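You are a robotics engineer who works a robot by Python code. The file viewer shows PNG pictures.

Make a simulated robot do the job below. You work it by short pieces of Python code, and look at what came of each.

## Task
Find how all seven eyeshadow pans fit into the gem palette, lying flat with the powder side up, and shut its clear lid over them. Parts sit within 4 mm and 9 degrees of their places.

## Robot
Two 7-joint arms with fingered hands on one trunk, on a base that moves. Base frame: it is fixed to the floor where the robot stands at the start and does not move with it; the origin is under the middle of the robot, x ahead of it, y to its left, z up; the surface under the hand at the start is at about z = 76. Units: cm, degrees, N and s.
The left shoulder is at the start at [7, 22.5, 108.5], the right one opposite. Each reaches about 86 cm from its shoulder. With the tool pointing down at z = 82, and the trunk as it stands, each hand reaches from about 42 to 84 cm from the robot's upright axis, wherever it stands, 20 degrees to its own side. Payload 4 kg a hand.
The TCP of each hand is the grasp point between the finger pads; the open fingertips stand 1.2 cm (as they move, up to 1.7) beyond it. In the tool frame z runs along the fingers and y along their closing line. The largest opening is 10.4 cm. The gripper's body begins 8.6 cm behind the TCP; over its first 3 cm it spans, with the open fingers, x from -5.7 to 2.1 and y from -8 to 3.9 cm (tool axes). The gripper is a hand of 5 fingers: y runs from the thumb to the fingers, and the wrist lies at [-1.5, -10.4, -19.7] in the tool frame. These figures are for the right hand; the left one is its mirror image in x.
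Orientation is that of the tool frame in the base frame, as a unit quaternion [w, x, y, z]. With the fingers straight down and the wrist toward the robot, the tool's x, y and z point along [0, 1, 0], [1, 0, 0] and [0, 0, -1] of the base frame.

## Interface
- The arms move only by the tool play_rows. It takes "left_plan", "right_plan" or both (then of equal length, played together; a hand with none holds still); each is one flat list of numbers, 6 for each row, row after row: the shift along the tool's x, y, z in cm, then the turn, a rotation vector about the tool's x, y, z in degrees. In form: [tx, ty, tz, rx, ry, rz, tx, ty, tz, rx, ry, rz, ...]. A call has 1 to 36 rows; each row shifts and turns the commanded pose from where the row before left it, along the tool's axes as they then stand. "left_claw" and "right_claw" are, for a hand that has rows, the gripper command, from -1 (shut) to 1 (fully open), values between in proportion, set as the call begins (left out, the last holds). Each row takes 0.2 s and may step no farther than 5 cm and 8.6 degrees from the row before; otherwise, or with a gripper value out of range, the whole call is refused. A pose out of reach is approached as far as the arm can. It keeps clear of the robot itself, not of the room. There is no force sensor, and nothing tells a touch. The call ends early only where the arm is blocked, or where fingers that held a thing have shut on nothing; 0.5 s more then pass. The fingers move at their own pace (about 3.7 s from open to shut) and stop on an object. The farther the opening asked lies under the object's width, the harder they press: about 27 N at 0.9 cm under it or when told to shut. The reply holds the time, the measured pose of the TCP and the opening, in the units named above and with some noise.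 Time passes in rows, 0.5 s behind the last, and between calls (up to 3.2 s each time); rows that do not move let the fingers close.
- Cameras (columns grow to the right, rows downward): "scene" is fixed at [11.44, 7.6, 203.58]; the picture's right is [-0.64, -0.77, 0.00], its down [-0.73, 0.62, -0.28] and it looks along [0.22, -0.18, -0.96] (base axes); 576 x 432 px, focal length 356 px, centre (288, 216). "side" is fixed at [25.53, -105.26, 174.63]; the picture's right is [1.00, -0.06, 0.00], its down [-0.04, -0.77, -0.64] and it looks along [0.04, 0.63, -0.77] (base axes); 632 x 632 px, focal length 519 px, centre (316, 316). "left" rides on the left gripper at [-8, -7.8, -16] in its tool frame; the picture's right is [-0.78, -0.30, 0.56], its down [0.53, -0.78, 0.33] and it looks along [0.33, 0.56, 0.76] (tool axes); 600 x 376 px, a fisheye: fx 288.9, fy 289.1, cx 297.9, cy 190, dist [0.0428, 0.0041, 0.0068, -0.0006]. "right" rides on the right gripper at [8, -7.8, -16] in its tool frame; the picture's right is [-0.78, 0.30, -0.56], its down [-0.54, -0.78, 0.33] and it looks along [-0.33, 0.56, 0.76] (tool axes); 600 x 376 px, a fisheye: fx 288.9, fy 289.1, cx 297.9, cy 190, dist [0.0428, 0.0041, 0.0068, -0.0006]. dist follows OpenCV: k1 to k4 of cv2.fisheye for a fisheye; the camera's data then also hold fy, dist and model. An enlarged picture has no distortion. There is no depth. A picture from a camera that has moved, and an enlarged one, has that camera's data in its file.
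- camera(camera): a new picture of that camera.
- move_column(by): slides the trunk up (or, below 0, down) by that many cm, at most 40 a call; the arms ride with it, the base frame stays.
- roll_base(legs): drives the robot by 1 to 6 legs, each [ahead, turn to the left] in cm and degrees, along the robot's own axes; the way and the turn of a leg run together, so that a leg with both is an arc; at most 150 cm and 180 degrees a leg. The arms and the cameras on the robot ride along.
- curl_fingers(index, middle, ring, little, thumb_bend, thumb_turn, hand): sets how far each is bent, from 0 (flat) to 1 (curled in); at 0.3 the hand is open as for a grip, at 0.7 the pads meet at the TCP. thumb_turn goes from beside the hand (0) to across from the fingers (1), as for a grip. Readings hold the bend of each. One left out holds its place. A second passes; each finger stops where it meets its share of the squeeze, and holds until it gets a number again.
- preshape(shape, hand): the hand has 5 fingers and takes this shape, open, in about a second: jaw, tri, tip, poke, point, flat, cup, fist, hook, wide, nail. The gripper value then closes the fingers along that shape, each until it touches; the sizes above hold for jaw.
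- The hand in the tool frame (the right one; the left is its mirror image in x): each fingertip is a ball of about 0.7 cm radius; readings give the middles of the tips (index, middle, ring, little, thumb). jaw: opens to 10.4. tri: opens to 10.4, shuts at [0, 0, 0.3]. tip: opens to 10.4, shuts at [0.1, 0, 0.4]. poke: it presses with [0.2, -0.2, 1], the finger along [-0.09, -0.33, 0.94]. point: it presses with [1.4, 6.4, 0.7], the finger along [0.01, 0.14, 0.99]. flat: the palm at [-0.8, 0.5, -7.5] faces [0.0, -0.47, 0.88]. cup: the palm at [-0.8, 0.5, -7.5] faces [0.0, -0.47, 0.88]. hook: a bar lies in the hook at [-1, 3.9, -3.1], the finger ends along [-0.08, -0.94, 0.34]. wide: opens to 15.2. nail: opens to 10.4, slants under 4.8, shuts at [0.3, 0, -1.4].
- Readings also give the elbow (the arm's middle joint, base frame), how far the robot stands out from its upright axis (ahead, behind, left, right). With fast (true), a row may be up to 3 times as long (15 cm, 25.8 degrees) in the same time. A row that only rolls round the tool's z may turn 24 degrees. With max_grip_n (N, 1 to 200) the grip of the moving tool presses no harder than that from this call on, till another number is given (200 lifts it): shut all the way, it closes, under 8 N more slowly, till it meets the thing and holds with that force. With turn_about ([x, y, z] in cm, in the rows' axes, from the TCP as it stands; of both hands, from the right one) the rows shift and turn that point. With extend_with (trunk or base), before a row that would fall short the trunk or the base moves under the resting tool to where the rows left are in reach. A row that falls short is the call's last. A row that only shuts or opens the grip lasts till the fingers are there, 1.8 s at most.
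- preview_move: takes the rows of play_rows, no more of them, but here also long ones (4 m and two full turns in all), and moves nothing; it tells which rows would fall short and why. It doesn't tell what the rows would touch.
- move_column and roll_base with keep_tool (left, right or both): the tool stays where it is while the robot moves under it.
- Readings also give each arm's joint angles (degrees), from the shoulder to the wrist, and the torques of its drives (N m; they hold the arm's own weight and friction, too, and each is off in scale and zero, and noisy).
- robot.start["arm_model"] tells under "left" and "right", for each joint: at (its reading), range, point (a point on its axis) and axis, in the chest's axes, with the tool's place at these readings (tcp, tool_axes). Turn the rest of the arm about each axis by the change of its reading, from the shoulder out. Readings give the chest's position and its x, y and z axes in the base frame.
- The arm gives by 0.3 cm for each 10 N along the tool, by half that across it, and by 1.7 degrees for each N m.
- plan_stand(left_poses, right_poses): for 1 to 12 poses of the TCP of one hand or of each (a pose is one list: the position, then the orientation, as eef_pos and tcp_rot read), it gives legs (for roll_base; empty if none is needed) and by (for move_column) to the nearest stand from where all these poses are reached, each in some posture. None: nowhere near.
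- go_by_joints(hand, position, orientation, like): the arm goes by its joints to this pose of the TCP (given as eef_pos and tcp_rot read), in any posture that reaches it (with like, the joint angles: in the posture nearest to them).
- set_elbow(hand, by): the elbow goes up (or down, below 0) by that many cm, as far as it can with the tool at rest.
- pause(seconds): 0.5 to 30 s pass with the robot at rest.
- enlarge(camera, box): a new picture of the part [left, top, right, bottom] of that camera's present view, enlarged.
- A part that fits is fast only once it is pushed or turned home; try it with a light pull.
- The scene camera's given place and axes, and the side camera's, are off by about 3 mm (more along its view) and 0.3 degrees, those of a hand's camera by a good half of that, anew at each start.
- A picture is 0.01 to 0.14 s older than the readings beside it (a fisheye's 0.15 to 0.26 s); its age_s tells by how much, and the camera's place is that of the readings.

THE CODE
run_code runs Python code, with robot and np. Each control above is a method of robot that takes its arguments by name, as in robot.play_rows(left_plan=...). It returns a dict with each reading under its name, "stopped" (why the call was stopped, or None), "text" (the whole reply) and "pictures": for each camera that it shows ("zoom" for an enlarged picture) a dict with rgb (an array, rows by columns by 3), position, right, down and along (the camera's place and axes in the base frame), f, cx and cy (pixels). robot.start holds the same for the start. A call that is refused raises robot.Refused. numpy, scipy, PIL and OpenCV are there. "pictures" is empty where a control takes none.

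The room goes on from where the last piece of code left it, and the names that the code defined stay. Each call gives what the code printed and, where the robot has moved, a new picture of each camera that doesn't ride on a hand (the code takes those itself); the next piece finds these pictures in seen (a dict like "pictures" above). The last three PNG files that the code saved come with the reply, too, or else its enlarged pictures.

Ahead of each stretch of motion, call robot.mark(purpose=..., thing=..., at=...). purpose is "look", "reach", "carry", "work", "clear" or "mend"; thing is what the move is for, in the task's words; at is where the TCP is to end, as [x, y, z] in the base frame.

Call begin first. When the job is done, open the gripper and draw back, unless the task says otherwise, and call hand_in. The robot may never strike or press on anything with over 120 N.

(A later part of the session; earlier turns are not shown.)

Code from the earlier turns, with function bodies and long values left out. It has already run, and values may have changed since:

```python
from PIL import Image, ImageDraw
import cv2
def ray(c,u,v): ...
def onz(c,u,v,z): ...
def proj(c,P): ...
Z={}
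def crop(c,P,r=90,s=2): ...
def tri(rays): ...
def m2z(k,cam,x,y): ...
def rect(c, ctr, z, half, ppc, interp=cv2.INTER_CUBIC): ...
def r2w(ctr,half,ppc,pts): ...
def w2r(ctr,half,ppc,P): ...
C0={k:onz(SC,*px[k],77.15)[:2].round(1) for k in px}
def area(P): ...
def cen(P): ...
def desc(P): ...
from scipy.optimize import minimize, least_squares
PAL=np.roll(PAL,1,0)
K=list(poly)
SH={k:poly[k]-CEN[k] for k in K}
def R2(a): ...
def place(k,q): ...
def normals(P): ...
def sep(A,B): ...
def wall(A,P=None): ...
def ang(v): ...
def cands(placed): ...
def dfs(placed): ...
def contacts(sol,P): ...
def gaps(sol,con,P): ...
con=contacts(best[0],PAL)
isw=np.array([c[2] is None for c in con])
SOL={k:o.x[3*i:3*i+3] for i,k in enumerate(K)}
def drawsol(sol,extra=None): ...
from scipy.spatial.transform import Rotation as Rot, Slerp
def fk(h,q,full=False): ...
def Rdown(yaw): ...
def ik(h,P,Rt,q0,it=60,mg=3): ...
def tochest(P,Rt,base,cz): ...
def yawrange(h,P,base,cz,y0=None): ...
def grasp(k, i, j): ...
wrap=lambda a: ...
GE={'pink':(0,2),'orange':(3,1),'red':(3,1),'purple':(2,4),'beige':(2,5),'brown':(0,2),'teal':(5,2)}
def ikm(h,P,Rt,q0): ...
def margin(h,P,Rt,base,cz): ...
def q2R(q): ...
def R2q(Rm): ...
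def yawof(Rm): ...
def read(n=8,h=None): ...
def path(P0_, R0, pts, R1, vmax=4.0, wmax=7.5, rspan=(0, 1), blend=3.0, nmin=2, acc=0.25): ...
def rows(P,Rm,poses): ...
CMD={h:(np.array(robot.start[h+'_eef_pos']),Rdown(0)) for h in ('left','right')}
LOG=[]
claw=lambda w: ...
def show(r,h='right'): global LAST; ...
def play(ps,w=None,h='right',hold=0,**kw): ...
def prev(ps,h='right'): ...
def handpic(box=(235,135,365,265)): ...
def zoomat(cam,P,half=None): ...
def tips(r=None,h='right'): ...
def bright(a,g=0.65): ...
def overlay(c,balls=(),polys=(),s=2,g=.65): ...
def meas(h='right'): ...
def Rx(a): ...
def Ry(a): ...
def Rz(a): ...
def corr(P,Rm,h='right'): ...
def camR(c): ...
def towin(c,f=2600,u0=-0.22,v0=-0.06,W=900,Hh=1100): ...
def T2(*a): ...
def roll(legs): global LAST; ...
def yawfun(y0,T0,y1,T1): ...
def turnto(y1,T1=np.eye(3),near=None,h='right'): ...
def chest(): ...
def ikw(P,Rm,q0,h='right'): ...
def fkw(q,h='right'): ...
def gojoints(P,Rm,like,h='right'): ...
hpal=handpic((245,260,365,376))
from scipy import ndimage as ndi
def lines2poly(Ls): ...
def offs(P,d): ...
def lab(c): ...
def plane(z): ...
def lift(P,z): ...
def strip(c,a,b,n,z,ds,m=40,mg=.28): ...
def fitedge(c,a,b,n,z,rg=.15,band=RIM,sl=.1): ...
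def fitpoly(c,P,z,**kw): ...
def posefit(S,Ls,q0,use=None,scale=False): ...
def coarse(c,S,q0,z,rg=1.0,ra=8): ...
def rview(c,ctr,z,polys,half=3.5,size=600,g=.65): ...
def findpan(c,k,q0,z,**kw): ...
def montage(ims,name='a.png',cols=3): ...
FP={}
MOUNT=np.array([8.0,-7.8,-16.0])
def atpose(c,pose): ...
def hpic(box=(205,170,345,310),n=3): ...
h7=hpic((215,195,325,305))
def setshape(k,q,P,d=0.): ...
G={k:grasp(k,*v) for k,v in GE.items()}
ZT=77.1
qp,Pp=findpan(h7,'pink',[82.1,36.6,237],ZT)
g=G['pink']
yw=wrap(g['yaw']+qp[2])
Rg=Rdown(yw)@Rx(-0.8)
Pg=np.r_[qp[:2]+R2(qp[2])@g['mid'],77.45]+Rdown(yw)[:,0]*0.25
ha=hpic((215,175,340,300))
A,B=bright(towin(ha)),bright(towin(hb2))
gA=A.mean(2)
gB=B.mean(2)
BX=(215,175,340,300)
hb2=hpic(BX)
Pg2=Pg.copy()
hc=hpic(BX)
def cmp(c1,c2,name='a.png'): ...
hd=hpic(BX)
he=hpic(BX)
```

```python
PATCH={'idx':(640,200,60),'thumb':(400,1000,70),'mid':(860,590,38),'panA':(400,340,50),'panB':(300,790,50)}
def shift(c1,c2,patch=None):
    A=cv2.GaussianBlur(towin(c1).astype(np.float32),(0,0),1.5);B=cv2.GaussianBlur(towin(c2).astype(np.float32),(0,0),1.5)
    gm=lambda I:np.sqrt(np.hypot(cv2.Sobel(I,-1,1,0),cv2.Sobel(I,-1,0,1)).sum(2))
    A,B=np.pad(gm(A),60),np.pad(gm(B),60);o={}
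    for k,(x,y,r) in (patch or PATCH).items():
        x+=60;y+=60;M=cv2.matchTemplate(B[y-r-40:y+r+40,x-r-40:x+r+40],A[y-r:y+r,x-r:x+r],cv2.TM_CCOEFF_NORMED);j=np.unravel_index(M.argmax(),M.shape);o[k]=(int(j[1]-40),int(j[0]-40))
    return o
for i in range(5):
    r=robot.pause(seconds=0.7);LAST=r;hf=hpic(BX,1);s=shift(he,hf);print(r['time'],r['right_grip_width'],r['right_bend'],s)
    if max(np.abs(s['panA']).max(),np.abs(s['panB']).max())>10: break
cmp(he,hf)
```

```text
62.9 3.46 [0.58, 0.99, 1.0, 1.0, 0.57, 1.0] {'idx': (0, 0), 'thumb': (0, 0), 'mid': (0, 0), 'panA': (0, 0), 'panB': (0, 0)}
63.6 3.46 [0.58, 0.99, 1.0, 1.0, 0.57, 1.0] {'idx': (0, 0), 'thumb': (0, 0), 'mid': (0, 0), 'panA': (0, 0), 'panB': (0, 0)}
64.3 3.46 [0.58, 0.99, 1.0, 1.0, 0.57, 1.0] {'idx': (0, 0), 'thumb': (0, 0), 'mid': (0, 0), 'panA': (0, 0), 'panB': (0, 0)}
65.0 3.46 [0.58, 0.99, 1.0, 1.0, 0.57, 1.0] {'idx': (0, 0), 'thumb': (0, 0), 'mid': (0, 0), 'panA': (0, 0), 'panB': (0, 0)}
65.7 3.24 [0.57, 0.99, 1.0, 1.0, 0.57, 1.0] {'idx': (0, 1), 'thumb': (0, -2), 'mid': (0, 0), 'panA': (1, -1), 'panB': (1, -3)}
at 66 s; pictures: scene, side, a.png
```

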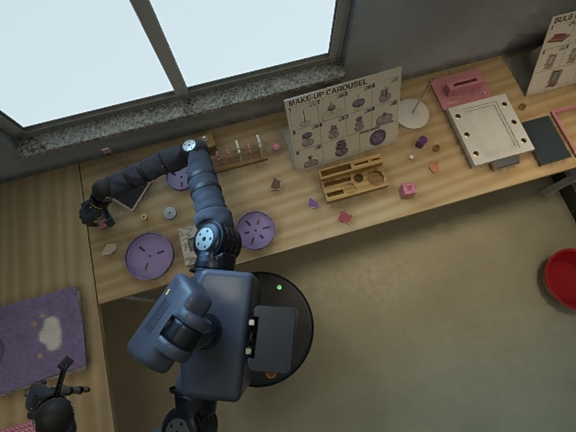

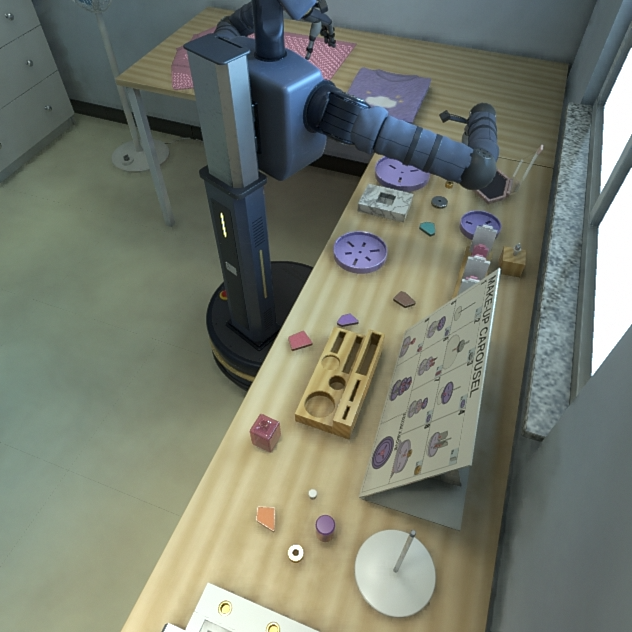

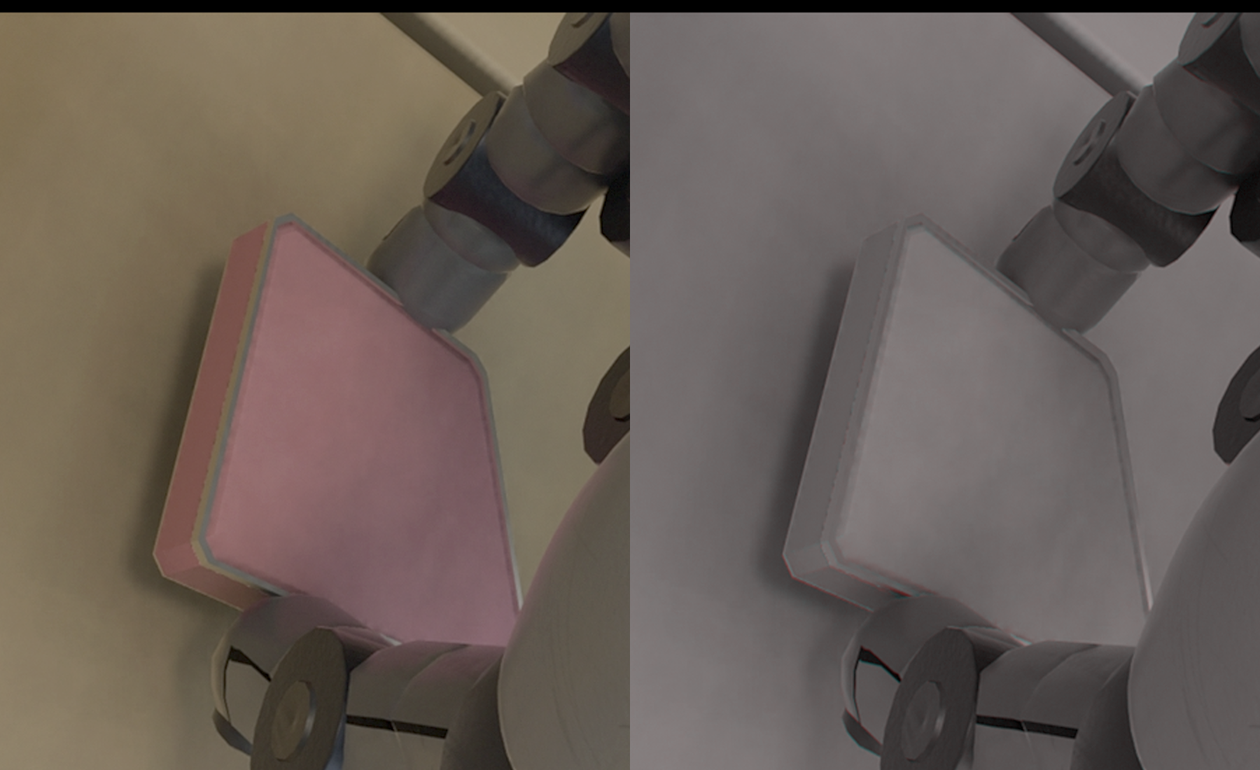

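```python
P,Rm=CMD['right']
Ph=np.r_[SOL['pink'][:2]+[0.9,-0.1],80.3]
ps=path(P,Rm,[P+[1,-1.3,2.2],Ph],turnto(-77,Rx(7)),blend=2,vmax=1.2,wmax=5.6,rspan=(0.02,.9),acc=.15)
if prev(ps):
    play(ps,max_grip_n=4);hg=hpic(BX);print(shift(hf,hg),LAST['right_bend'])
    hw=hpic((160,60,420,320));overlay(hw,(),[(PAL+[.9,-.1],77.6)],s=1.6).save('a.png')
    rview(hw,C0['pal']+[.9,0],77.6,[],half=9,size=1080).save('b.png')
```

```text
33 every row is in reach
t 72.6 stop None pos [89.7  27.93 80.3 ] err [0.09 0.2  0.  ] yaw -77.1 roterr [ 0.12  0.26 -0.1 ] w 3.36
  tips [0.05, 2.21, 0.45] [-0.03, -2.5, 0.3] q [74.1, 49.1, -76.7, 71.7, 61.2, -111.5, 139.9] tau [15.49, 2.54, 5.52, 1.47, -0.57, -0.45, -0.01] elbow [72.07, 7.88, 102.49] base [18.98, 19.96, 44.3] chest [18.86, 20.22, 108.49]
{'idx': (7, 6), 'thumb': (4, 2), 'mid': (-9, -9), 'panA': (6, 3), 'panB': (3, 2)} [0.58, 0.98, 0.99, 1.0, 0.57, 1.0]
at 73 s; pictures: scene, side, a.png, b.png
```

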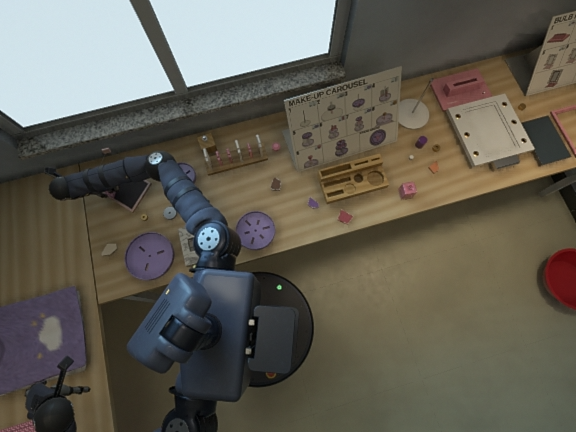

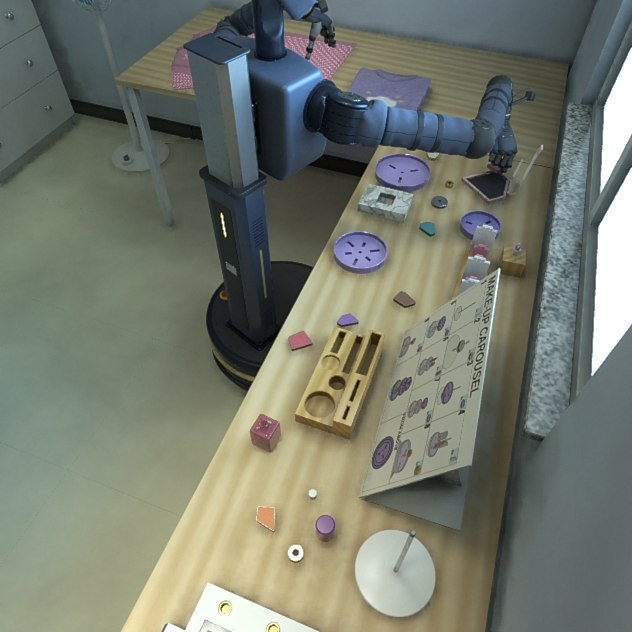

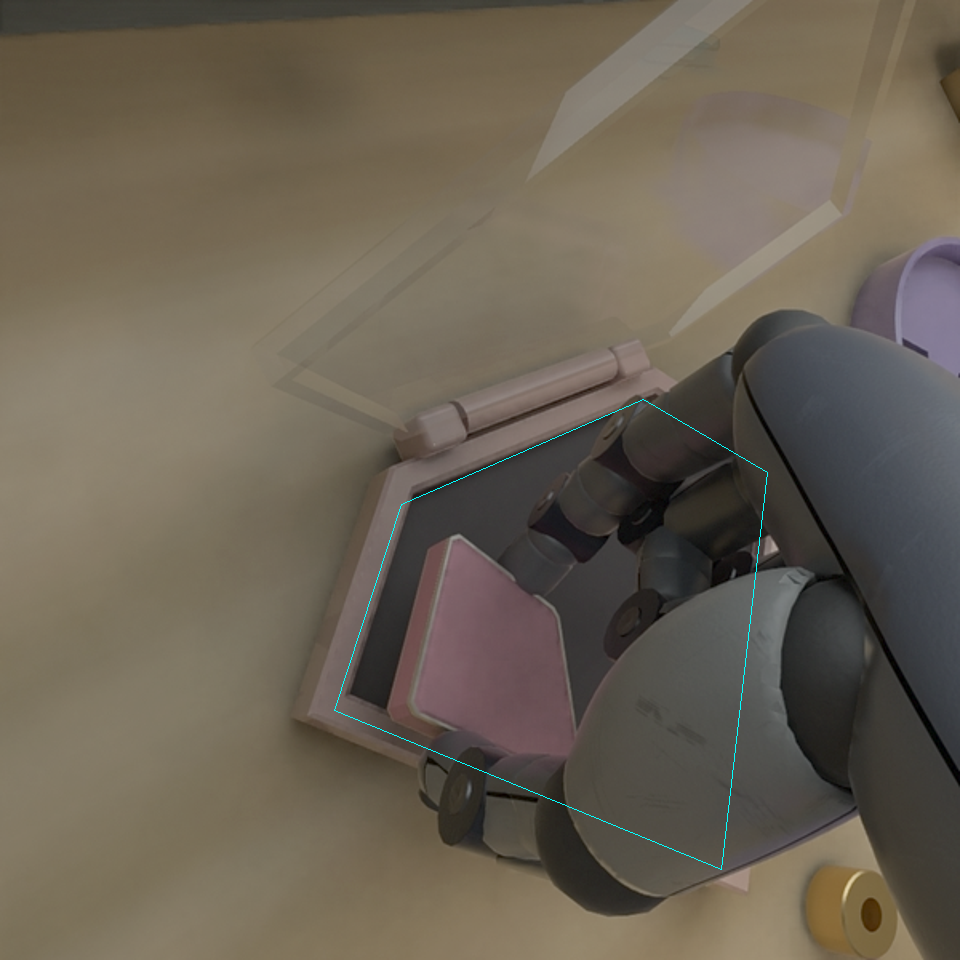

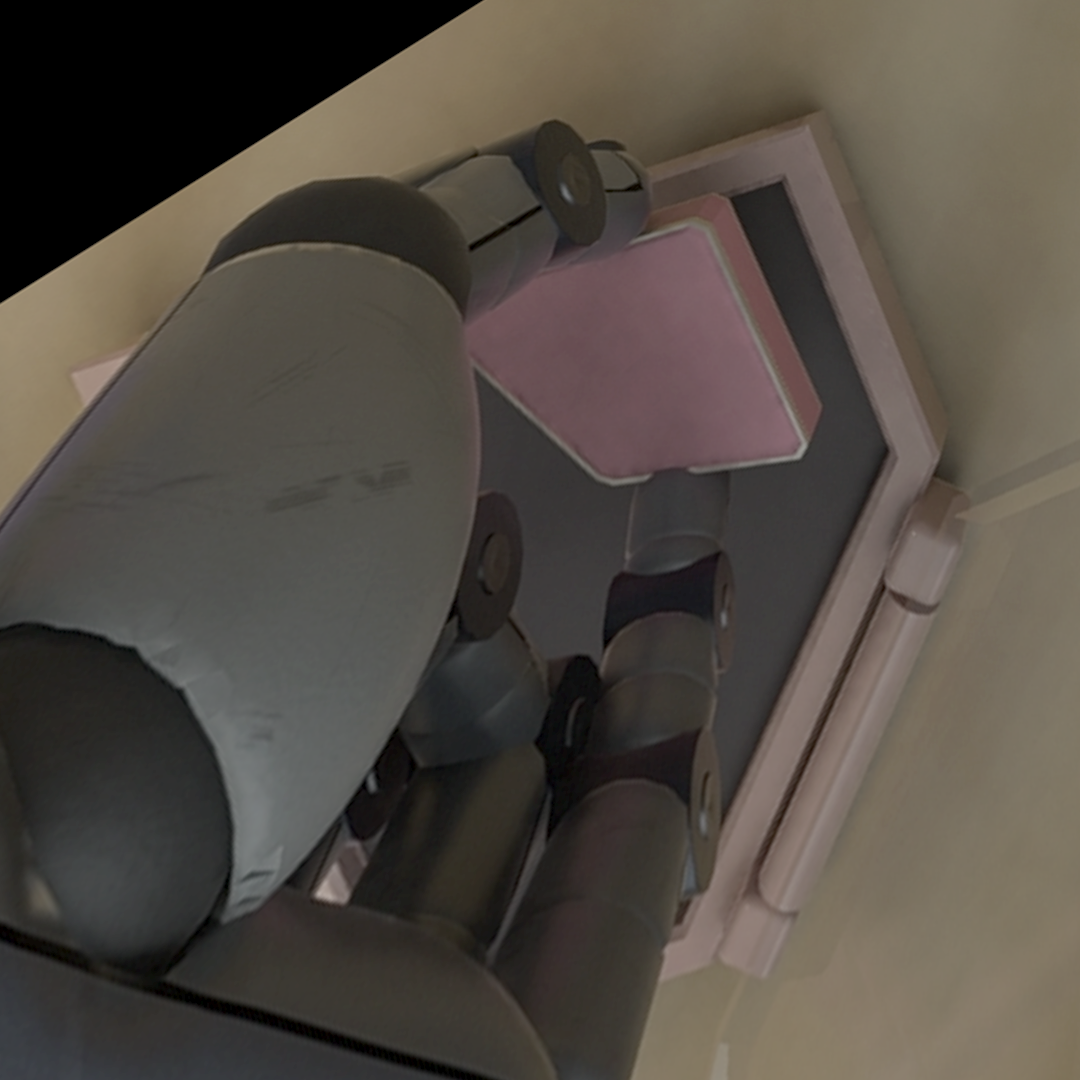

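```python
def fpic(cam,P,n=4):
    cs=[zoomat(cam,P) for _ in range(n)];c=dict(cs[-1]);c['rgb']=np.mean([x['rgb'] for x in cs],0).round().astype(np.uint8);return c
PC=np.array([86.3,23.3,78.])
hq=hpic((215,160,335,280));sp=fpic('side',PC)
overlay(hq,g=.5).save('a.png')
Image.fromarray(bright(sp['rgb'][170:450,140:500])).resize((1440,1120),Image.BICUBIC).save('b.png')
```

```text
at 73 s; pictures: a.png, b.png
```

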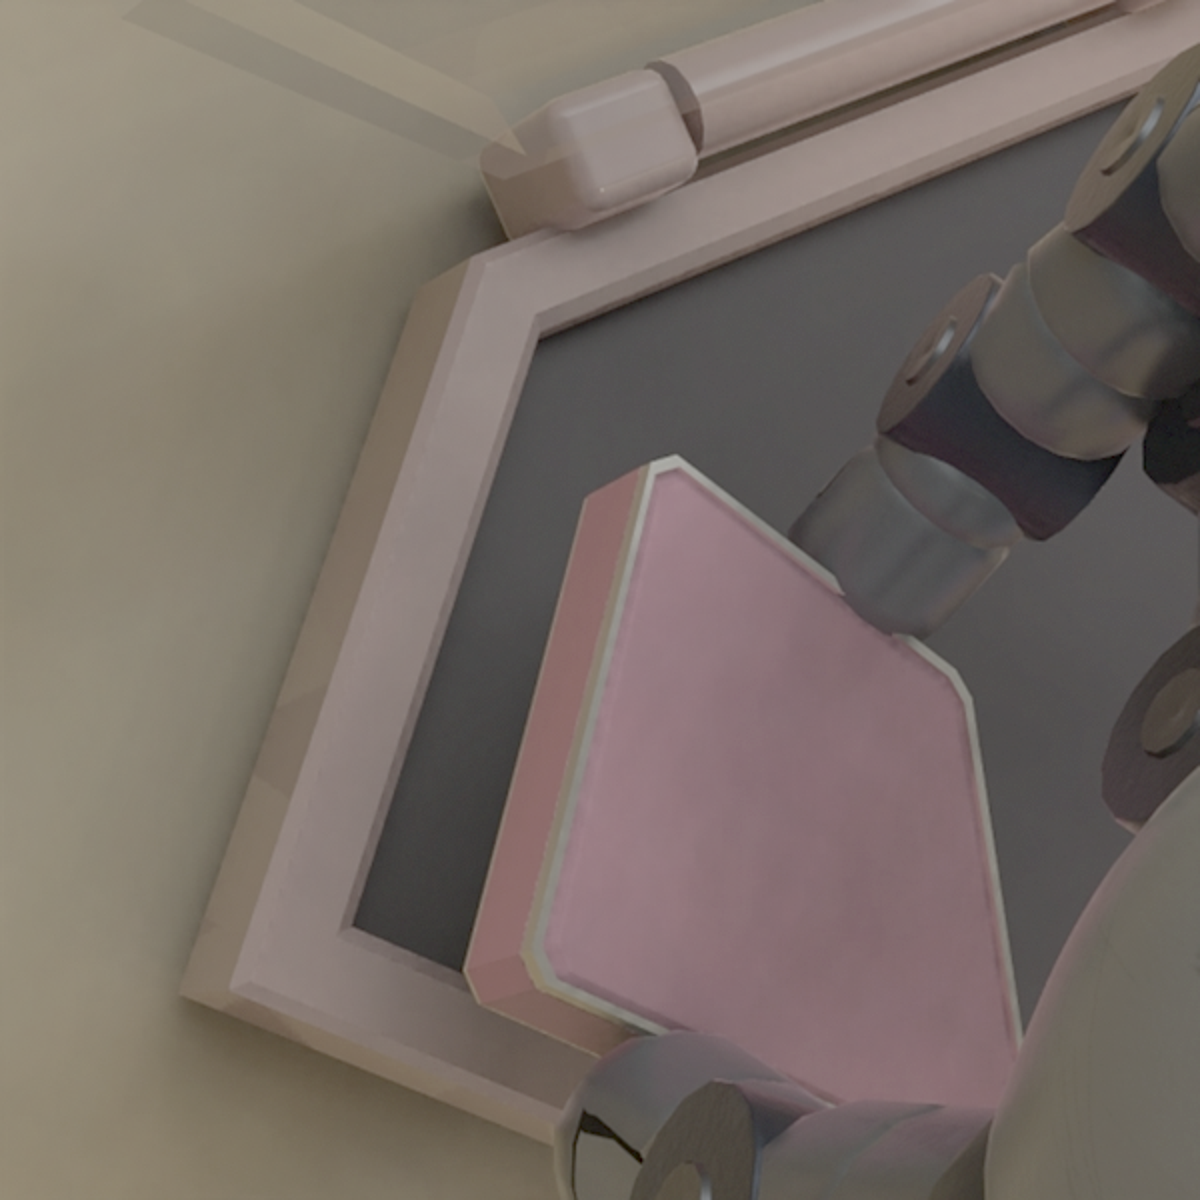

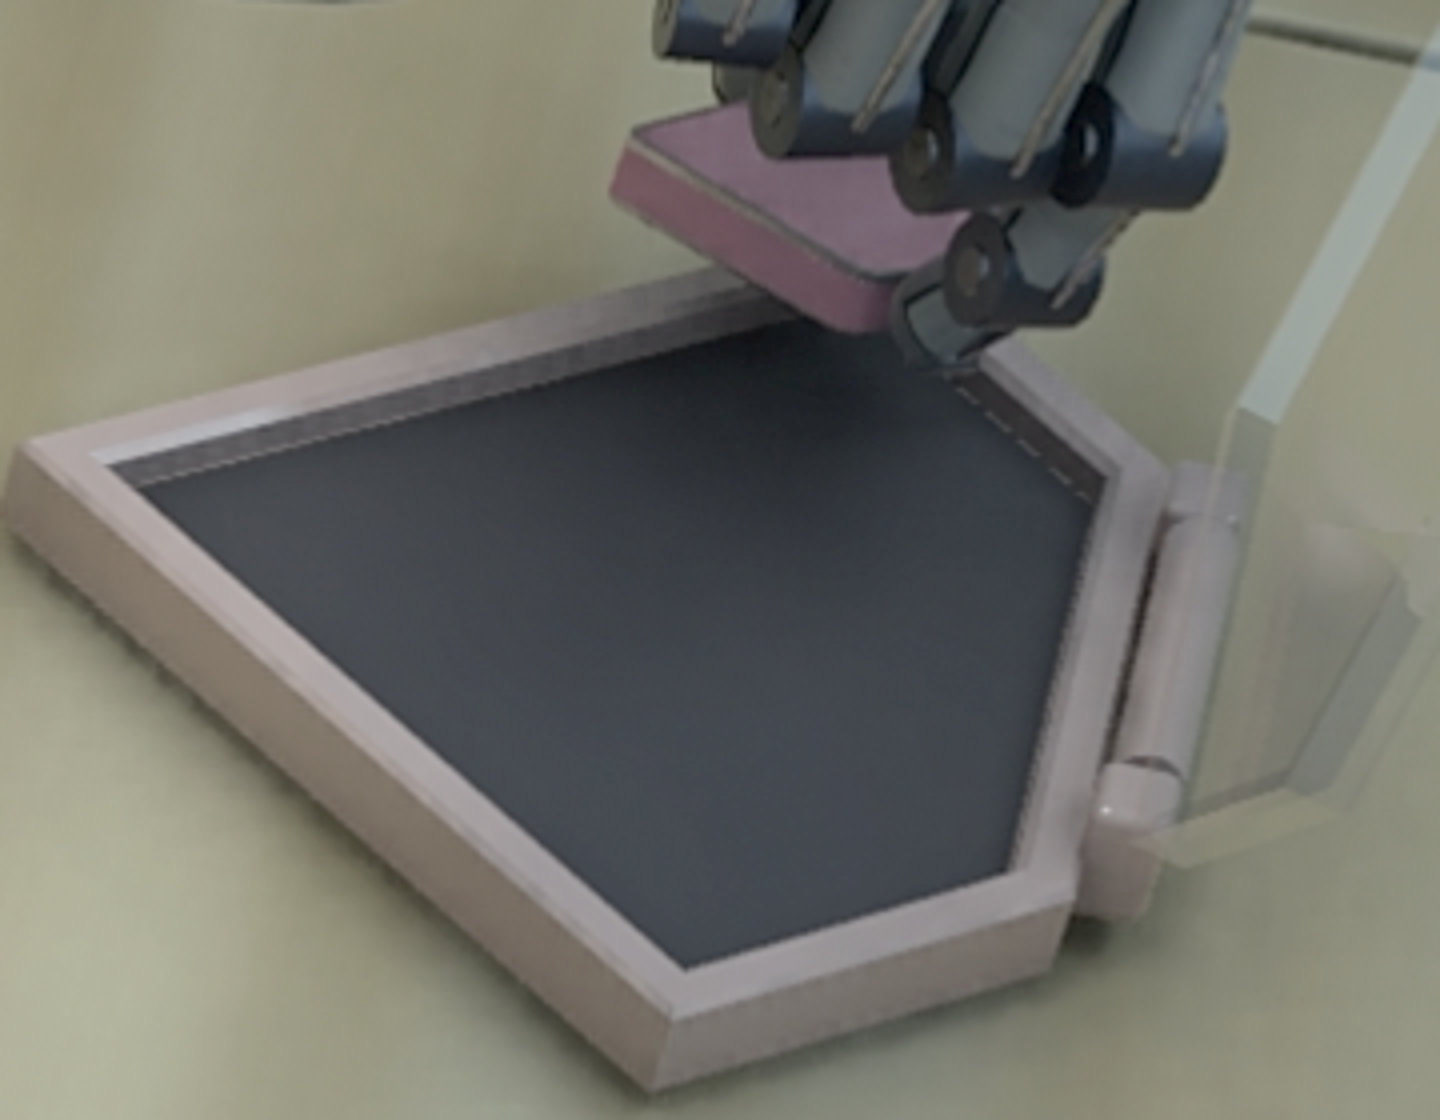

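```python
obs=[]
def add(c,nm,s,d,o=(0,0)):
    for k,v in d.items(): obs.append((c,nm,k[:2],int(k[2]),np.array(v)/s+o))
add(hq,'hq',2,dict(it4=(356,926),ic4=(341,932),it3=(541,332),ic3=(535,314),oc4=(248,980),ot4=(230,989),ob4=(180,993),oc3=(484,263),ot3=(472,256),ob3=(417,288)))
obs.append((hw,'hq','oc',0,proj(hw,np.r_[r2w(C0['pal']+[.9,0],9,60,(70,373)),77.6])))
add(sp,'side',4,dict(ic0=(89,457),it0=(108,466),it3=(1106,476),ic3=(1122,468),ic1=(685,969),ot1=(672,1018),ob1=(653,1092),ot2=(1070,901),ob2=(1049,970),ot0=(18,446),ob0=(1,513)),(140,170))
add(Z['pal','side'],'side',2,dict(it4=(738,441),fl4=(731,457),oc4=(744,417)))
add(hpal,'hp',2,dict(ic0=(287,509),ot0=(231,489),ob0=(168,477),it2=(710,1004),fl2=(682,995),ic2=(724,1009)))
add(Z['pal','scene'],'scene',3,dict(ic0=(914,963),ot0=(923,1014),it4=(484,689),fl4=(496,696),ot4=(434,697),it3=(621,500),it2=(1022,392),ot2=(1030,357),ot1=(1260,485),ob1=(1279,504),it1=(1215,498)))
def pent(a,b,c,d): return np.array([[-d,0],[0,-b],[c,-a],[c,a],[0,b]])
def rings(x):
    S=pent(*x[:4]);c,w,dp,Hh=x[4:8]
    return {k:np.c_[offs(S,o),np.full(5,z)] for k,(o,z) in dict(it=(0,-c),ic=(c,0),fl=(0,-dp),oc=(w-c,0),ot=(w,-c),ob=(w,-Hh)).items()}
cams=['hq','side','scene','hp']
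def f(x):
    Rg_=rings(x);r=[]
    for c,nm,k,i,uv in obs:
        p=x[8+4*cams.index(nm):][:4];X=Rz(p[3])@Rg_[k][i]+p[:3];r+=list((proj(c,X)-uv)*np.linalg.norm(X-c['position'])/c['f']/.02)
    r+=[(x[14]-77.6)/.4,(x[18]-77.6)/.4,(x[22]-77.6)/.2,(x[10]-x[7]-76.15)/.15]
    return np.array(r)
o=least_squares(f,np.r_[4.3,7.8,3.5,8.5,.1,.7,.7,1.5,np.tile([87.5,23,77.6,-23.6],4)],loss='soft_l1')
print(o.x[:8].round(3));print(o.x[8:].reshape(4,4).round(2));print((o.fun*.02).std(),area(pent(*o.x[:4])),desc(pent(*o.x[:4])))
print([(a[1],a[2],a[3]) for a,e in zip(obs,o.fun[:-4].reshape(-1,2)) if np.abs(e).max()>2.5])
PX=o.x[:8].copy();RG=rings(PX);PP={c:o.x[8+4*i:][:4].copy() for i,c in enumerate(cams)};WELL=pent(*PX[:4])
# tiling in the palette's frame
pq=PP['scene'];s0={k:np.r_[R2(-pq[3])@(SOL[k][:2]-PAL[[1,4]].mean(0)),SOL[k][2]-pq[3]] for k in K}
def f(x):
    s={k:x[3*i:3*i+3] for i,k in enumerate(K)}
    return (gaps(s,con,WELL)-np.where(isw,x[-1],x[-2])[:,None]).ravel()
o=least_squares(f,np.r_[np.concatenate([s0[k] for k in K]),.1,.1]);SL={k:o.x[3*i:3*i+3] for i,k in enumerate(K)}
print(o.x[-2:],np.abs(o.fun).max(),o.fun.std(),{k:v.round(2).tolist() for k,v in SL.items()})
```

```text
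[4.292 7.692 3.512 8.488 0.111 0.766 0.638 1.201]
[[ 87.6   22.55  77.71 -24.13]
 [ 87.06  22.74  78.1  -23.99]
 [ 87.14  23.17  77.1  -23.84]
 [ 87.86  22.71  77.6  -24.49]]
0.03223049120211105 107.3824281310117 (array([11.46,  4.89,  8.58,  4.89, 11.46]), array([ 84.4,  93.7, 134.1, 134.1,  93.7]))
[('side', 'ic', 0), ('side', 'ob', 0), ('hp', 'ic', 2), ('scene', 'ic', 0), ('scene', 'ot', 4), ('scene', 'it', 3), ('scene', 'ot', 2), ('scene', 'it', 1)]
[-0.00785111  0.14722451] 0.08013012285106294 0.0197757802011979 {'beige': [1.56, 1.59, 334.65], 'teal': [-1.69, -2.3, 291.77], 'brown': [-2.42, 2.33, 204.35], 'purple': [2.1, -2.54, 80.33], 'red': [-5.09, -0.31, 300.74], 'orange': [-0.23, -5.26, 229.7], 'pink': [-0.13, 5.08, 113.55]}
at 73 s; pictures: none, as the robot has not moved
```

```python
obs=[(c,nm,('ot' if (nm,k,i)==('hq','oc',0) else k),i,uv) for c,nm,k,i,uv in obs]
def f(x):
    Rg_=rings(x);r=[]
    for c,nm,k,i,uv in obs:
        p=x[8+4*cams.index(nm):][:4];X=Rz(p[3])@Rg_[k][i]+p[:3];r+=list((proj(c,X)-uv)*np.linalg.norm(X-c['position'])/c['f']/.02)
    r+=[(x[14]-77.5)/.3,(x[18]-77.5)/.3,(x[22]-x[7]-76.15)/.15,(x[10]-x[7]-76.15)/.1]
    return np.array(r)
o=least_squares(f,np.r_[4.3,7.8,3.5,8.5,.1,.7,.7,1.5,np.tile([87.5,23,77.6,-23.6],4)],loss='soft_l1',f_scale=2)
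print(o.x[:8].round(3));print(o.x[8:].reshape(4,4).round(2));print((o.fun*.02).std(),area(pent(*o.x[:4])))
PX=o.x[:8].copy();RG=rings(PX);PP={c:o.x[8+4*i:][:4].copy() for i,c in enumerate(cams)};WELL=pent(*PX[:4])
def palfit(pts,z,p0=None):
    def f(p): return np.concatenate([(proj(c,Rz(p[2])@RG[k[:2]][int(k[2])]+[p[0],p[1],z])-np.array(uv))*21/c['f'] for c,k,uv in pts])
    o=least_squares(f,[87.6,22.5,-24],loss='soft_l1',f_scale=.03);print('pal',o.x.round(2),'res',np.abs(o.fun).max().round(3));return np.array([o.x[0],o.x[1],z,o.x[2]])
def inhand(pose,q,z): P,Rm=pose;return Rm.T@(np.r_[q[:2],z]-P),Rm.T@Rz(q[2])
def panworld(pose,ih): P,Rm=pose;return P+Rm@ih[0],Rm@ih[1]
def heldfit(c,k,ih,use=None,rg=.12):
    pl=panworld(c['pose'],ih);q=np.zeros(3)
    for r_ in (rg,.05):
        Ls,v=fitpoly(c,place(k,q),pl,rg=r_,sl=.08);q,res=posefit(SH[k],Ls,q,use)
    qs,res2=posefit(SH[k],Ls,q,use,scale=True)
    print('held',q.round(3),'res',res.round(2),'q',v.round(1),'scale',qs[3].round(4))
    return (ih[0]+ih[1]@[q[0],q[1],0],ih[1]@Rz(q[2]))
def dashed(c,polys,box=None,s=2,g=.55):
    box=box or (0,0,c['rgb'].shape[1],c['rgb'].shape[0])
    im=Image.fromarray(bright(c['rgb'],g)).crop(box);im=im.resize((int(im.width*s),int(im.height*s)),Image.BICUBIC);d=ImageDraw.Draw(im)
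    for j,P in enumerate(polys):
        u=(proj(c,P)-box[:2])*s-.5
        for i in range(len(u)):
            a,b=u[i],u[(i+1)%len(u)];m=max(2,int(np.linalg.norm(b-a)/20))
            for t in np.arange(m)/m: d.line([tuple(a+(b-a)*t),tuple(a+(b-a)*(t+.45/m))],fill=[(0,255,255),(255,255,0),(0,255,0)][min(j,2)])
    return im
ring=lambda k,p:RG[k]@Rz(p[3]).T+p[:3]
ZTAB=76.15;ZR=ZTAB+PX[7]
pp_=palfit([(c,k+str(i),uv) for c,nm,k,i,uv in obs if nm=='hq'],ZR)
IH=inhand(hd['pose'],[82.12,36.54,236.9],77.12)
IH=heldfit(hd,'pink',IH);IH=heldfit(hq,'pink',IH)
pl=panworld(hq['pose'],IH);A=lift(SH['pink'],pl)
tos=lambda A,p:(A-p[:3])@Rz(p[3])@Rz(PP['side'][3]).T+PP['side'][:3]
montage([dashed(hq,[A,ring('it',pp_)],(100,130,560,590)),dashed(sp,[tos(A,pp_),ring('it',PP['side'])],(280,170,433,323),6)],cols=2)
```

```text
[4.291 7.724 3.516 8.517 0.118 0.767 0.65  1.211]
[[ 87.6   22.45  77.6  -23.66]
 [ 87.24  23.11  77.83 -23.99]
 [ 87.42  23.22  76.65 -23.84]
 [ 87.94  22.67  77.56 -24.52]]
0.03190748188379397 108.02306228323809
pal [ 87.53  22.39 -23.81] res 0.095
held [-0.019  0.007  0.049] res [-0.07 -0.02 -0.01  0.   -0.03 -0.03 -0.01  0.01] q [1.5 2.3 0.9 1.2] scale 0.9906
held [-0.019 -0.006 -0.74 ] res [-0.01 -0.02 -0.01 -0.   -0.02 -0.02 -0.02  0.  ] q [1.8 2.1 0.9 1.7] scale 0.9927
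at 73 s; pictures: a.png
```

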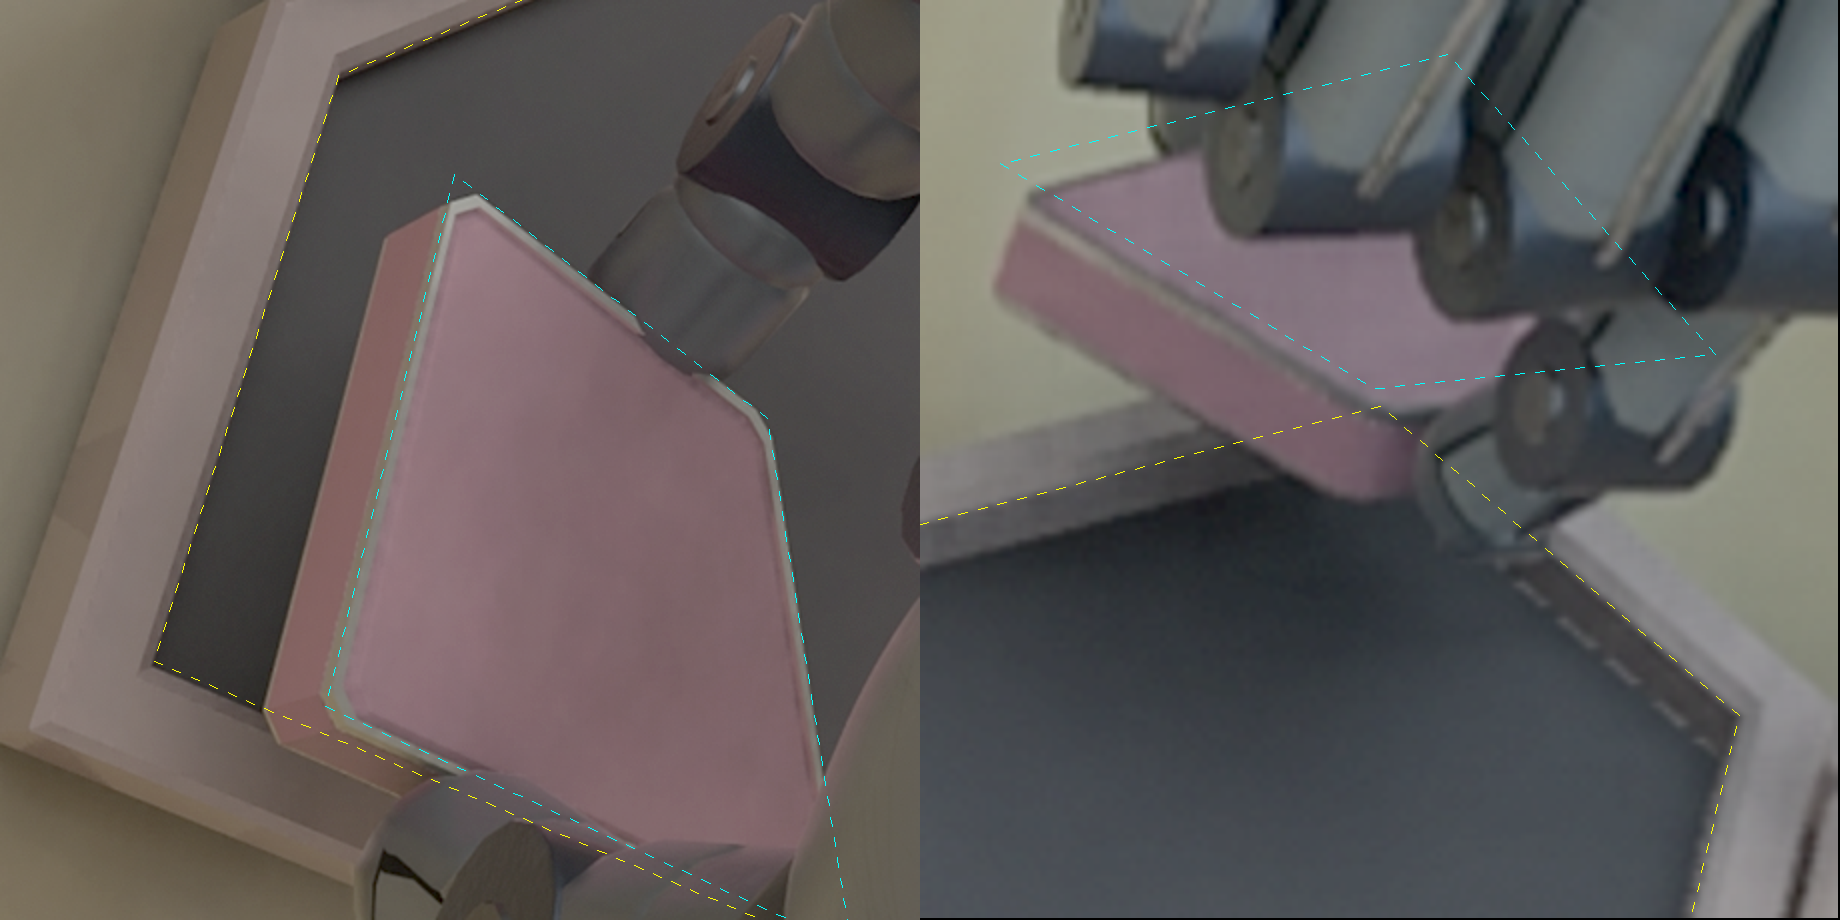

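```python
def f(x):
    s={k:x[3*i:3*i+3] for i,k in enumerate(K)}
    return (gaps(s,con,WELL)-np.where(isw,.08,x[-1])[:,None]).ravel()
o=least_squares(f,np.r_[np.concatenate([SL[k] for k in K]),.1]);SL={k:o.x[3*i:3*i+3] for i,k in enumerate(K)};print(o.x[-1],o.fun.std(),{k:v.round(2).tolist() for k,v in SL.items()})
ZR=77.48;DP=0.65
def along(ih,dz):
    v=ih[0]-MOUNT;return (ih[0]+v*dz/v[2],ih[1])
IH=along(IH,.09)
pp_=palfit([(c,k+str(i),uv) for c,nm,k,i,uv in obs if nm=='hq' and i!=0],ZR)
def target(k,p,ih,tilt=0,up=0,q=None):
    # hand pose that holds pan k over its place; tilt>0 lowers the index side
    q=SL[k] if q is None else q
    t=np.r_[p[:2]+R2(p[3])@q[:2],p[2]-DP+1.0];Rp=Rz(q[2]+p[3]);Rh=Rp@ih[1].T
    y=Rh[:,1]*[1,1,0];y/=np.linalg.norm(y);ax=np.cross([0,0,1.],y)
    piv=t-[0,0,1.0]+np.sign(tilt)*y*(G[k]['w']/2-.1);T=Rot.from_rotvec(ax*np.radians(tilt)).as_matrix()
    t=piv+T@(t-piv)+[0,0,up];Rh=T@Rh;return t-Rh@ih[0],Rh
def relpal(pose,ih,p):
    t,Rp=panworld(pose,ih);return Rz(-p[3])@(t-p[:3]),Rz(-p[3])@Rp
Pt,Rt=target('pink',pp_,IH,7,.2);print(Pt,yawof(Rt),Rt[:,2])
P,Rm=CMD['right']
play(path(P,Rm,[Pt+[0,0,1.2],Pt],Rt,vmax=.5,rspan=(0,.5),blend=.5),hold=1)
hq2=hpic((215,160,335,280));sp2=fpic('side',PC)
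IH=heldfit(hq2,'pink',IH);A=lift(SH['pink'],panworld(hq2['pose'],IH))
montage([dashed(hq2,[A,ring('it',pp_),ring('ot',pp_)],(100,130,560,590),1.6),dashed(sp2,[tos(A,pp_),ring('it',PP['side'])],(280,170,433,323),4.8)],cols=2)
```

```text
0.09101469481358503 0.02195880183473525 {'beige': [1.61, 1.62, 334.44], 'teal': [-1.73, -2.34, 291.76], 'brown': [-2.48, 2.38, 204.21], 'purple': [2.16, -2.59, 80.22], 'red': [-5.22, -0.32, 300.7], 'orange': [-0.23, -5.38, 229.74], 'pink': [-0.13, 5.21, 113.38]}
pal [ 87.58  22.41 -23.66] res 0.051
[89.89561615 27.15137175 78.36507702] -75.67061846978325 [-0.0267294   0.10463938 -0.99415096]
t 74.1 stop None pos [89.97 27.23 78.37] err [0.07 0.08 0.  ] yaw -76.0 roterr [ 0.05 -0.06 -0.3 ] w 3.32
  tips [0.05, 2.21, 0.45] [-0.22, -2.47, 0.32] q [72.3, 49.2, -77.3, 71.2, 59.8, -109.4, 139.0] tau [15.3, 2.26, 4.97, 1.15, -0.48, -0.48, -0.02] elbow [72.05, 7.57, 102.12] base [18.98, 19.96, 44.3] chest [18.84, 20.21, 108.49]
held [-0.009  0.075  1.988] res [0.02 0.01 0.01 0.02 0.04 0.02 0.01 0.02] q [2.  2.1 0.9 1.8] scale 1.0106
at 74 s; pictures: scene, side, a.png
```

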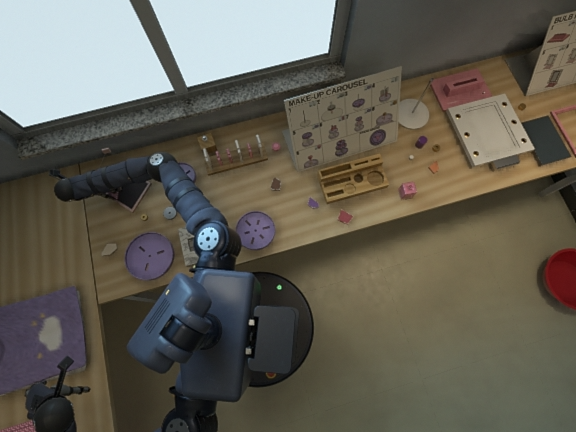

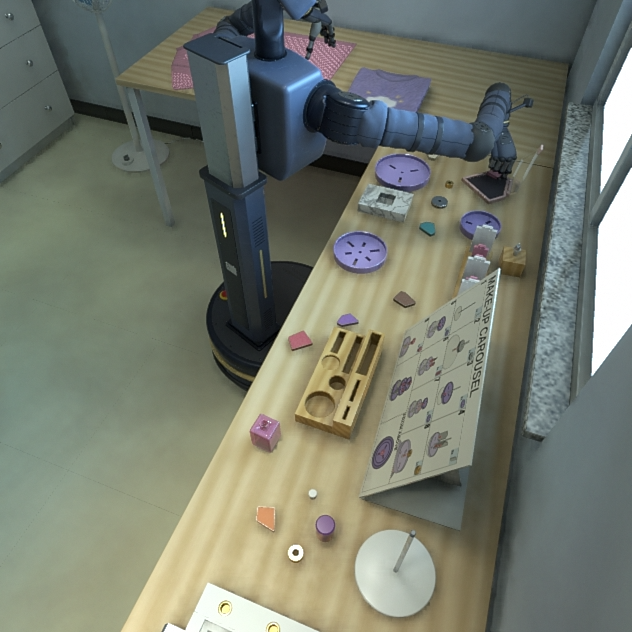

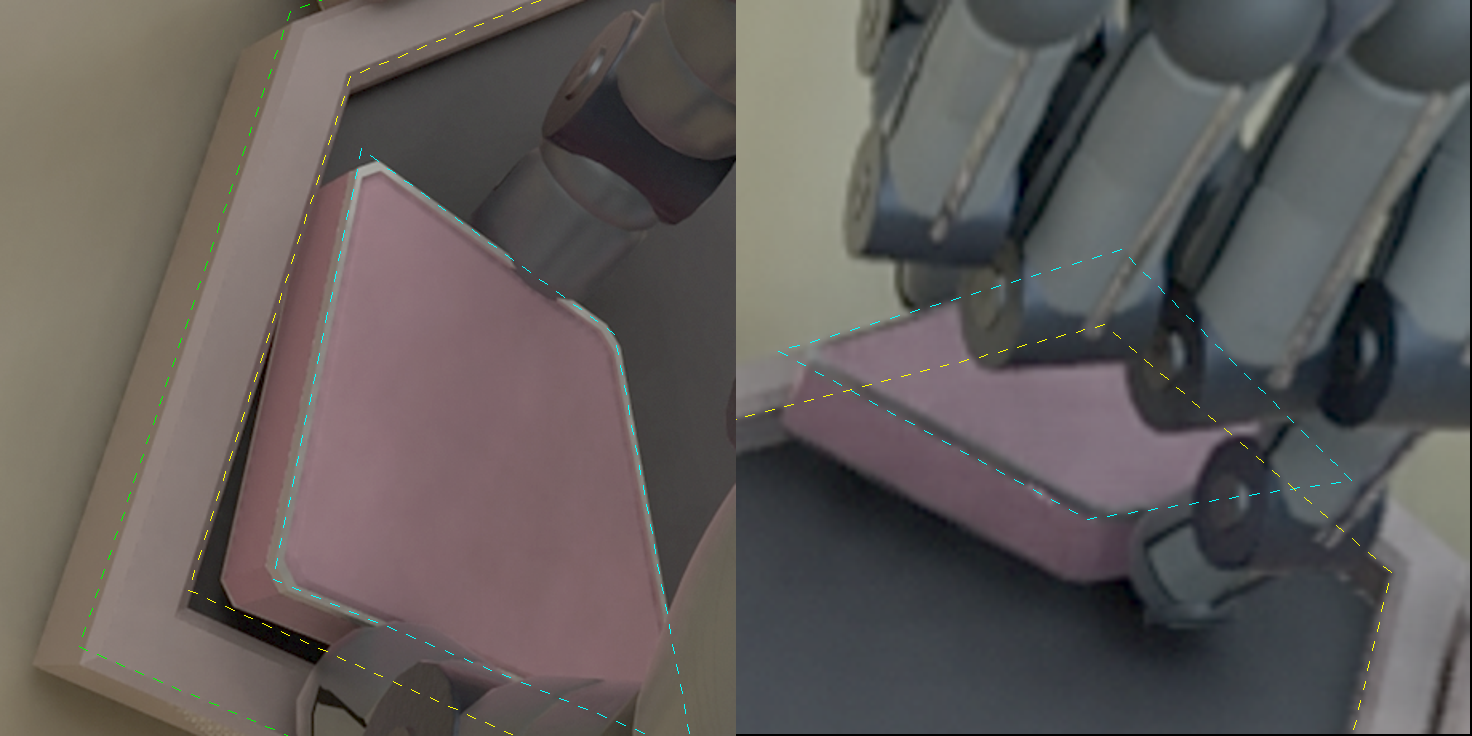

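```python
# hand silhouette in normalised camera coordinates (generous)
HS=np.array([(470,560),(505,520),(515,480),(590,400),(720,330),(770,290),(960,330),(1400,330),(1400,1400),(900,1400),(870,900),(700,915),(600,935),(530,880),(425,850),(400,780),(425,715),(560,725),(590,620),(540,620)])/1.6
HS=(HS-[hw['cx'],hw['cy']])/hw['f']
def prism(S,pl,h=1.0): A=lift(S,pl);return np.vstack([A,A-h*plane(pl)[1][:,2]])
def mkmask(c,occ=(),hand=True,dil=9):
    m=np.zeros(c['rgb'].shape[:2],np.uint8)
    if hand: cv2.fillPoly(m,[(HS*c['f']+[c['cx'],c['cy']]).astype(np.int32)],1)
    for X in occ: cv2.fillConvexPoly(m,cv2.convexHull(proj(c,X).astype(np.int32)),1)
    return cv2.dilate(m,np.ones((dil,dil),np.uint8))
def palauto(c,p0,occ=(),hand=True,rg=.4,mask=None,fixyaw=False):
    L=lab(c);sg=max(1.,c['f']/np.linalg.norm(c['position']-p0[:3])*.018)
    gx=ndi.gaussian_filter(L,(sg,sg,0),order=(0,1,0));gy=ndi.gaussian_filter(L,(sg,sg,0),order=(1,0,0))
    m=mkmask(c,occ,hand)
    if mask is not None: m|=mask
    X=[];N=[];n=normals(WELL);cl=Rz(-p0[3])@(c['position']-p0[:3])
    for k,Rr in RG.items():
        for i in range(5):
            a,b=Rr[i],Rr[(i+1)%5];s=((cl-a)[:2]@n[i])/(cl-a)[2]
            if (k=='ob' and s<.1) or (k=='fl' and s>-.1) or (k=='it' and s>.9) or (k=='ot' and s<-.9) or (i==2 and k in('ob','ot')): continue
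            t=np.linspace(.01,.99,int(np.linalg.norm(b-a)*12));Y=a+(b-a)*t[:,None];uv=proj(c,Y@Rz(p0[3]).T+p0[:3]);d=uv[-1]-uv[0];d/=np.linalg.norm(d)
            ok=(uv>15).all(1)&(uv<np.array(m.shape[::-1])-15).all(1);ok[ok]=m[uv[ok,1].astype(int),uv[ok,0].astype(int)]==0
            X+=list(Y[ok]);N+=[[-d[1],d[0]]]*ok.sum()
    X=np.array(X);N=np.array(N);ctr=X.mean(0)*[1,1,0]
    def P_(x): return np.r_[p0[:3]+Rz(p0[3])@ctr-Rz(p0[3]+x[2])@ctr+[x[0],x[1],0],p0[3]+x[2]]
    def sc(x):
        p=P_(x);uv=(proj(c,X@Rz(p[3]).T+p[:3])-.5).astype(np.float32)[None]
        g_=cv2.remap(gx,uv[...,0],uv[...,1],cv2.INTER_LINEAR)[0]*N[:,:1]+cv2.remap(gy,uv[...,0],uv[...,1],cv2.INTER_LINEAR)[0]*N[:,1:]
        return -np.sqrt(np.linalg.norm(g_,axis=1)).mean()+(.05 if fixyaw else .003)*x[2]**2
    gr=np.arange(-rg,rg+.001,.025);x0=min(([a,b,0] for a in gr for b in gr),key=sc)
    o=minimize(sc,x0,method='Nelder-Mead',options=dict(initial_simplex=np.array(x0)+np.vstack([np.zeros(3),np.diag([.02,.02,.4])]),xatol=1e-3))
    p=P_(o.x);print('pal',p.round(2),'shift',o.x.round(2),'score %.2f'%-o.fun,len(X));return p
PLACED={}
def landing(k,pose,ih,p):
    # where the pan comes to lie if it pivots about its lowest bottom edge
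    t,Rp=relpal(pose,ih,p);B=lift(SH[k],(t,Rp))-Rp[:,2];piv=B[B[:,2].argmin()]
    ax=np.cross(Rp[:,2],[0,0,1.]);T=Rot.from_rotvec(ax).as_matrix();t2=piv+T@(t-piv)
    return np.r_[t2[:2],ang((T@Rp)[:2,0])],B[:,2]+DP
def report(k,q):
    s={**SL,**PLACED,k:q};print(k,'off target',(q[:2]-SL[k][:2]).round(2),round(wrap(q[2]-SL[k][2]),1),[(c[2] if c[0]==k else c[0]) or 'wall%d'%c[3] for c in con if k in(c[0],c[2])],[g_.round(2).tolist() for c,g_ in zip(con,gaps(s,con,WELL)) if k in(c[0],c[2])])
hq2=hpic((215,160,335,280));IH=heldfit(hq2,'pink',IH)
p1=palauto(hq,pp_,[prism(SH['pink'],panworld(hq['pose'],IH))])
p2=palauto(hq2,pp_,[prism(SH['pink'],panworld(hq2['pose'],IH))])
q,hts=landing('pink',hq2['pose'],IH,p2);report('pink',q);print(hts.round(2))
ms=np.zeros((632,632),np.uint8);ms[:310,280:450]=1
PS0=palauto(Z['pal','side'],PP['side'],hand=False,mask=ms);palauto(sp2,PP['side'],hand=False,mask=ms);
```

```text
held [-0.001 -0.004 -0.032] res [0.02 0.01 0.01 0.02 0.04 0.01 0.01 0.03] q [1.9 2.  0.8 1.7] scale 1.0106
pal [ 87.58  22.43  77.48 -23.55] shift [0.   0.03 0.11] score 1.55 638
pal [ 87.52  22.5   77.48 -23.48] shift [-0.07  0.1   0.18] score 1.46 453
pink off target [ 0.04 -0.09] 1.8 ['beige', 'brown', 'wall3', 'wall4'] [[0.03, -0.03], [0.04, -0.08], [0.02, 0.17], [0.11, 0.24]]
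[0.19 0.16 0.64 0.58]
pal [ 87.23  23.1   77.83 -24.2 ] shift [-0.02 -0.   -0.21] score 2.38 1370
pal [ 87.23  23.08  77.83 -24.23] shift [-0.01 -0.01 -0.24] score 2.18 1463
at 74 s; pictures: 168_zoom.png, 169_zoom.png, 170_zoom.png
```

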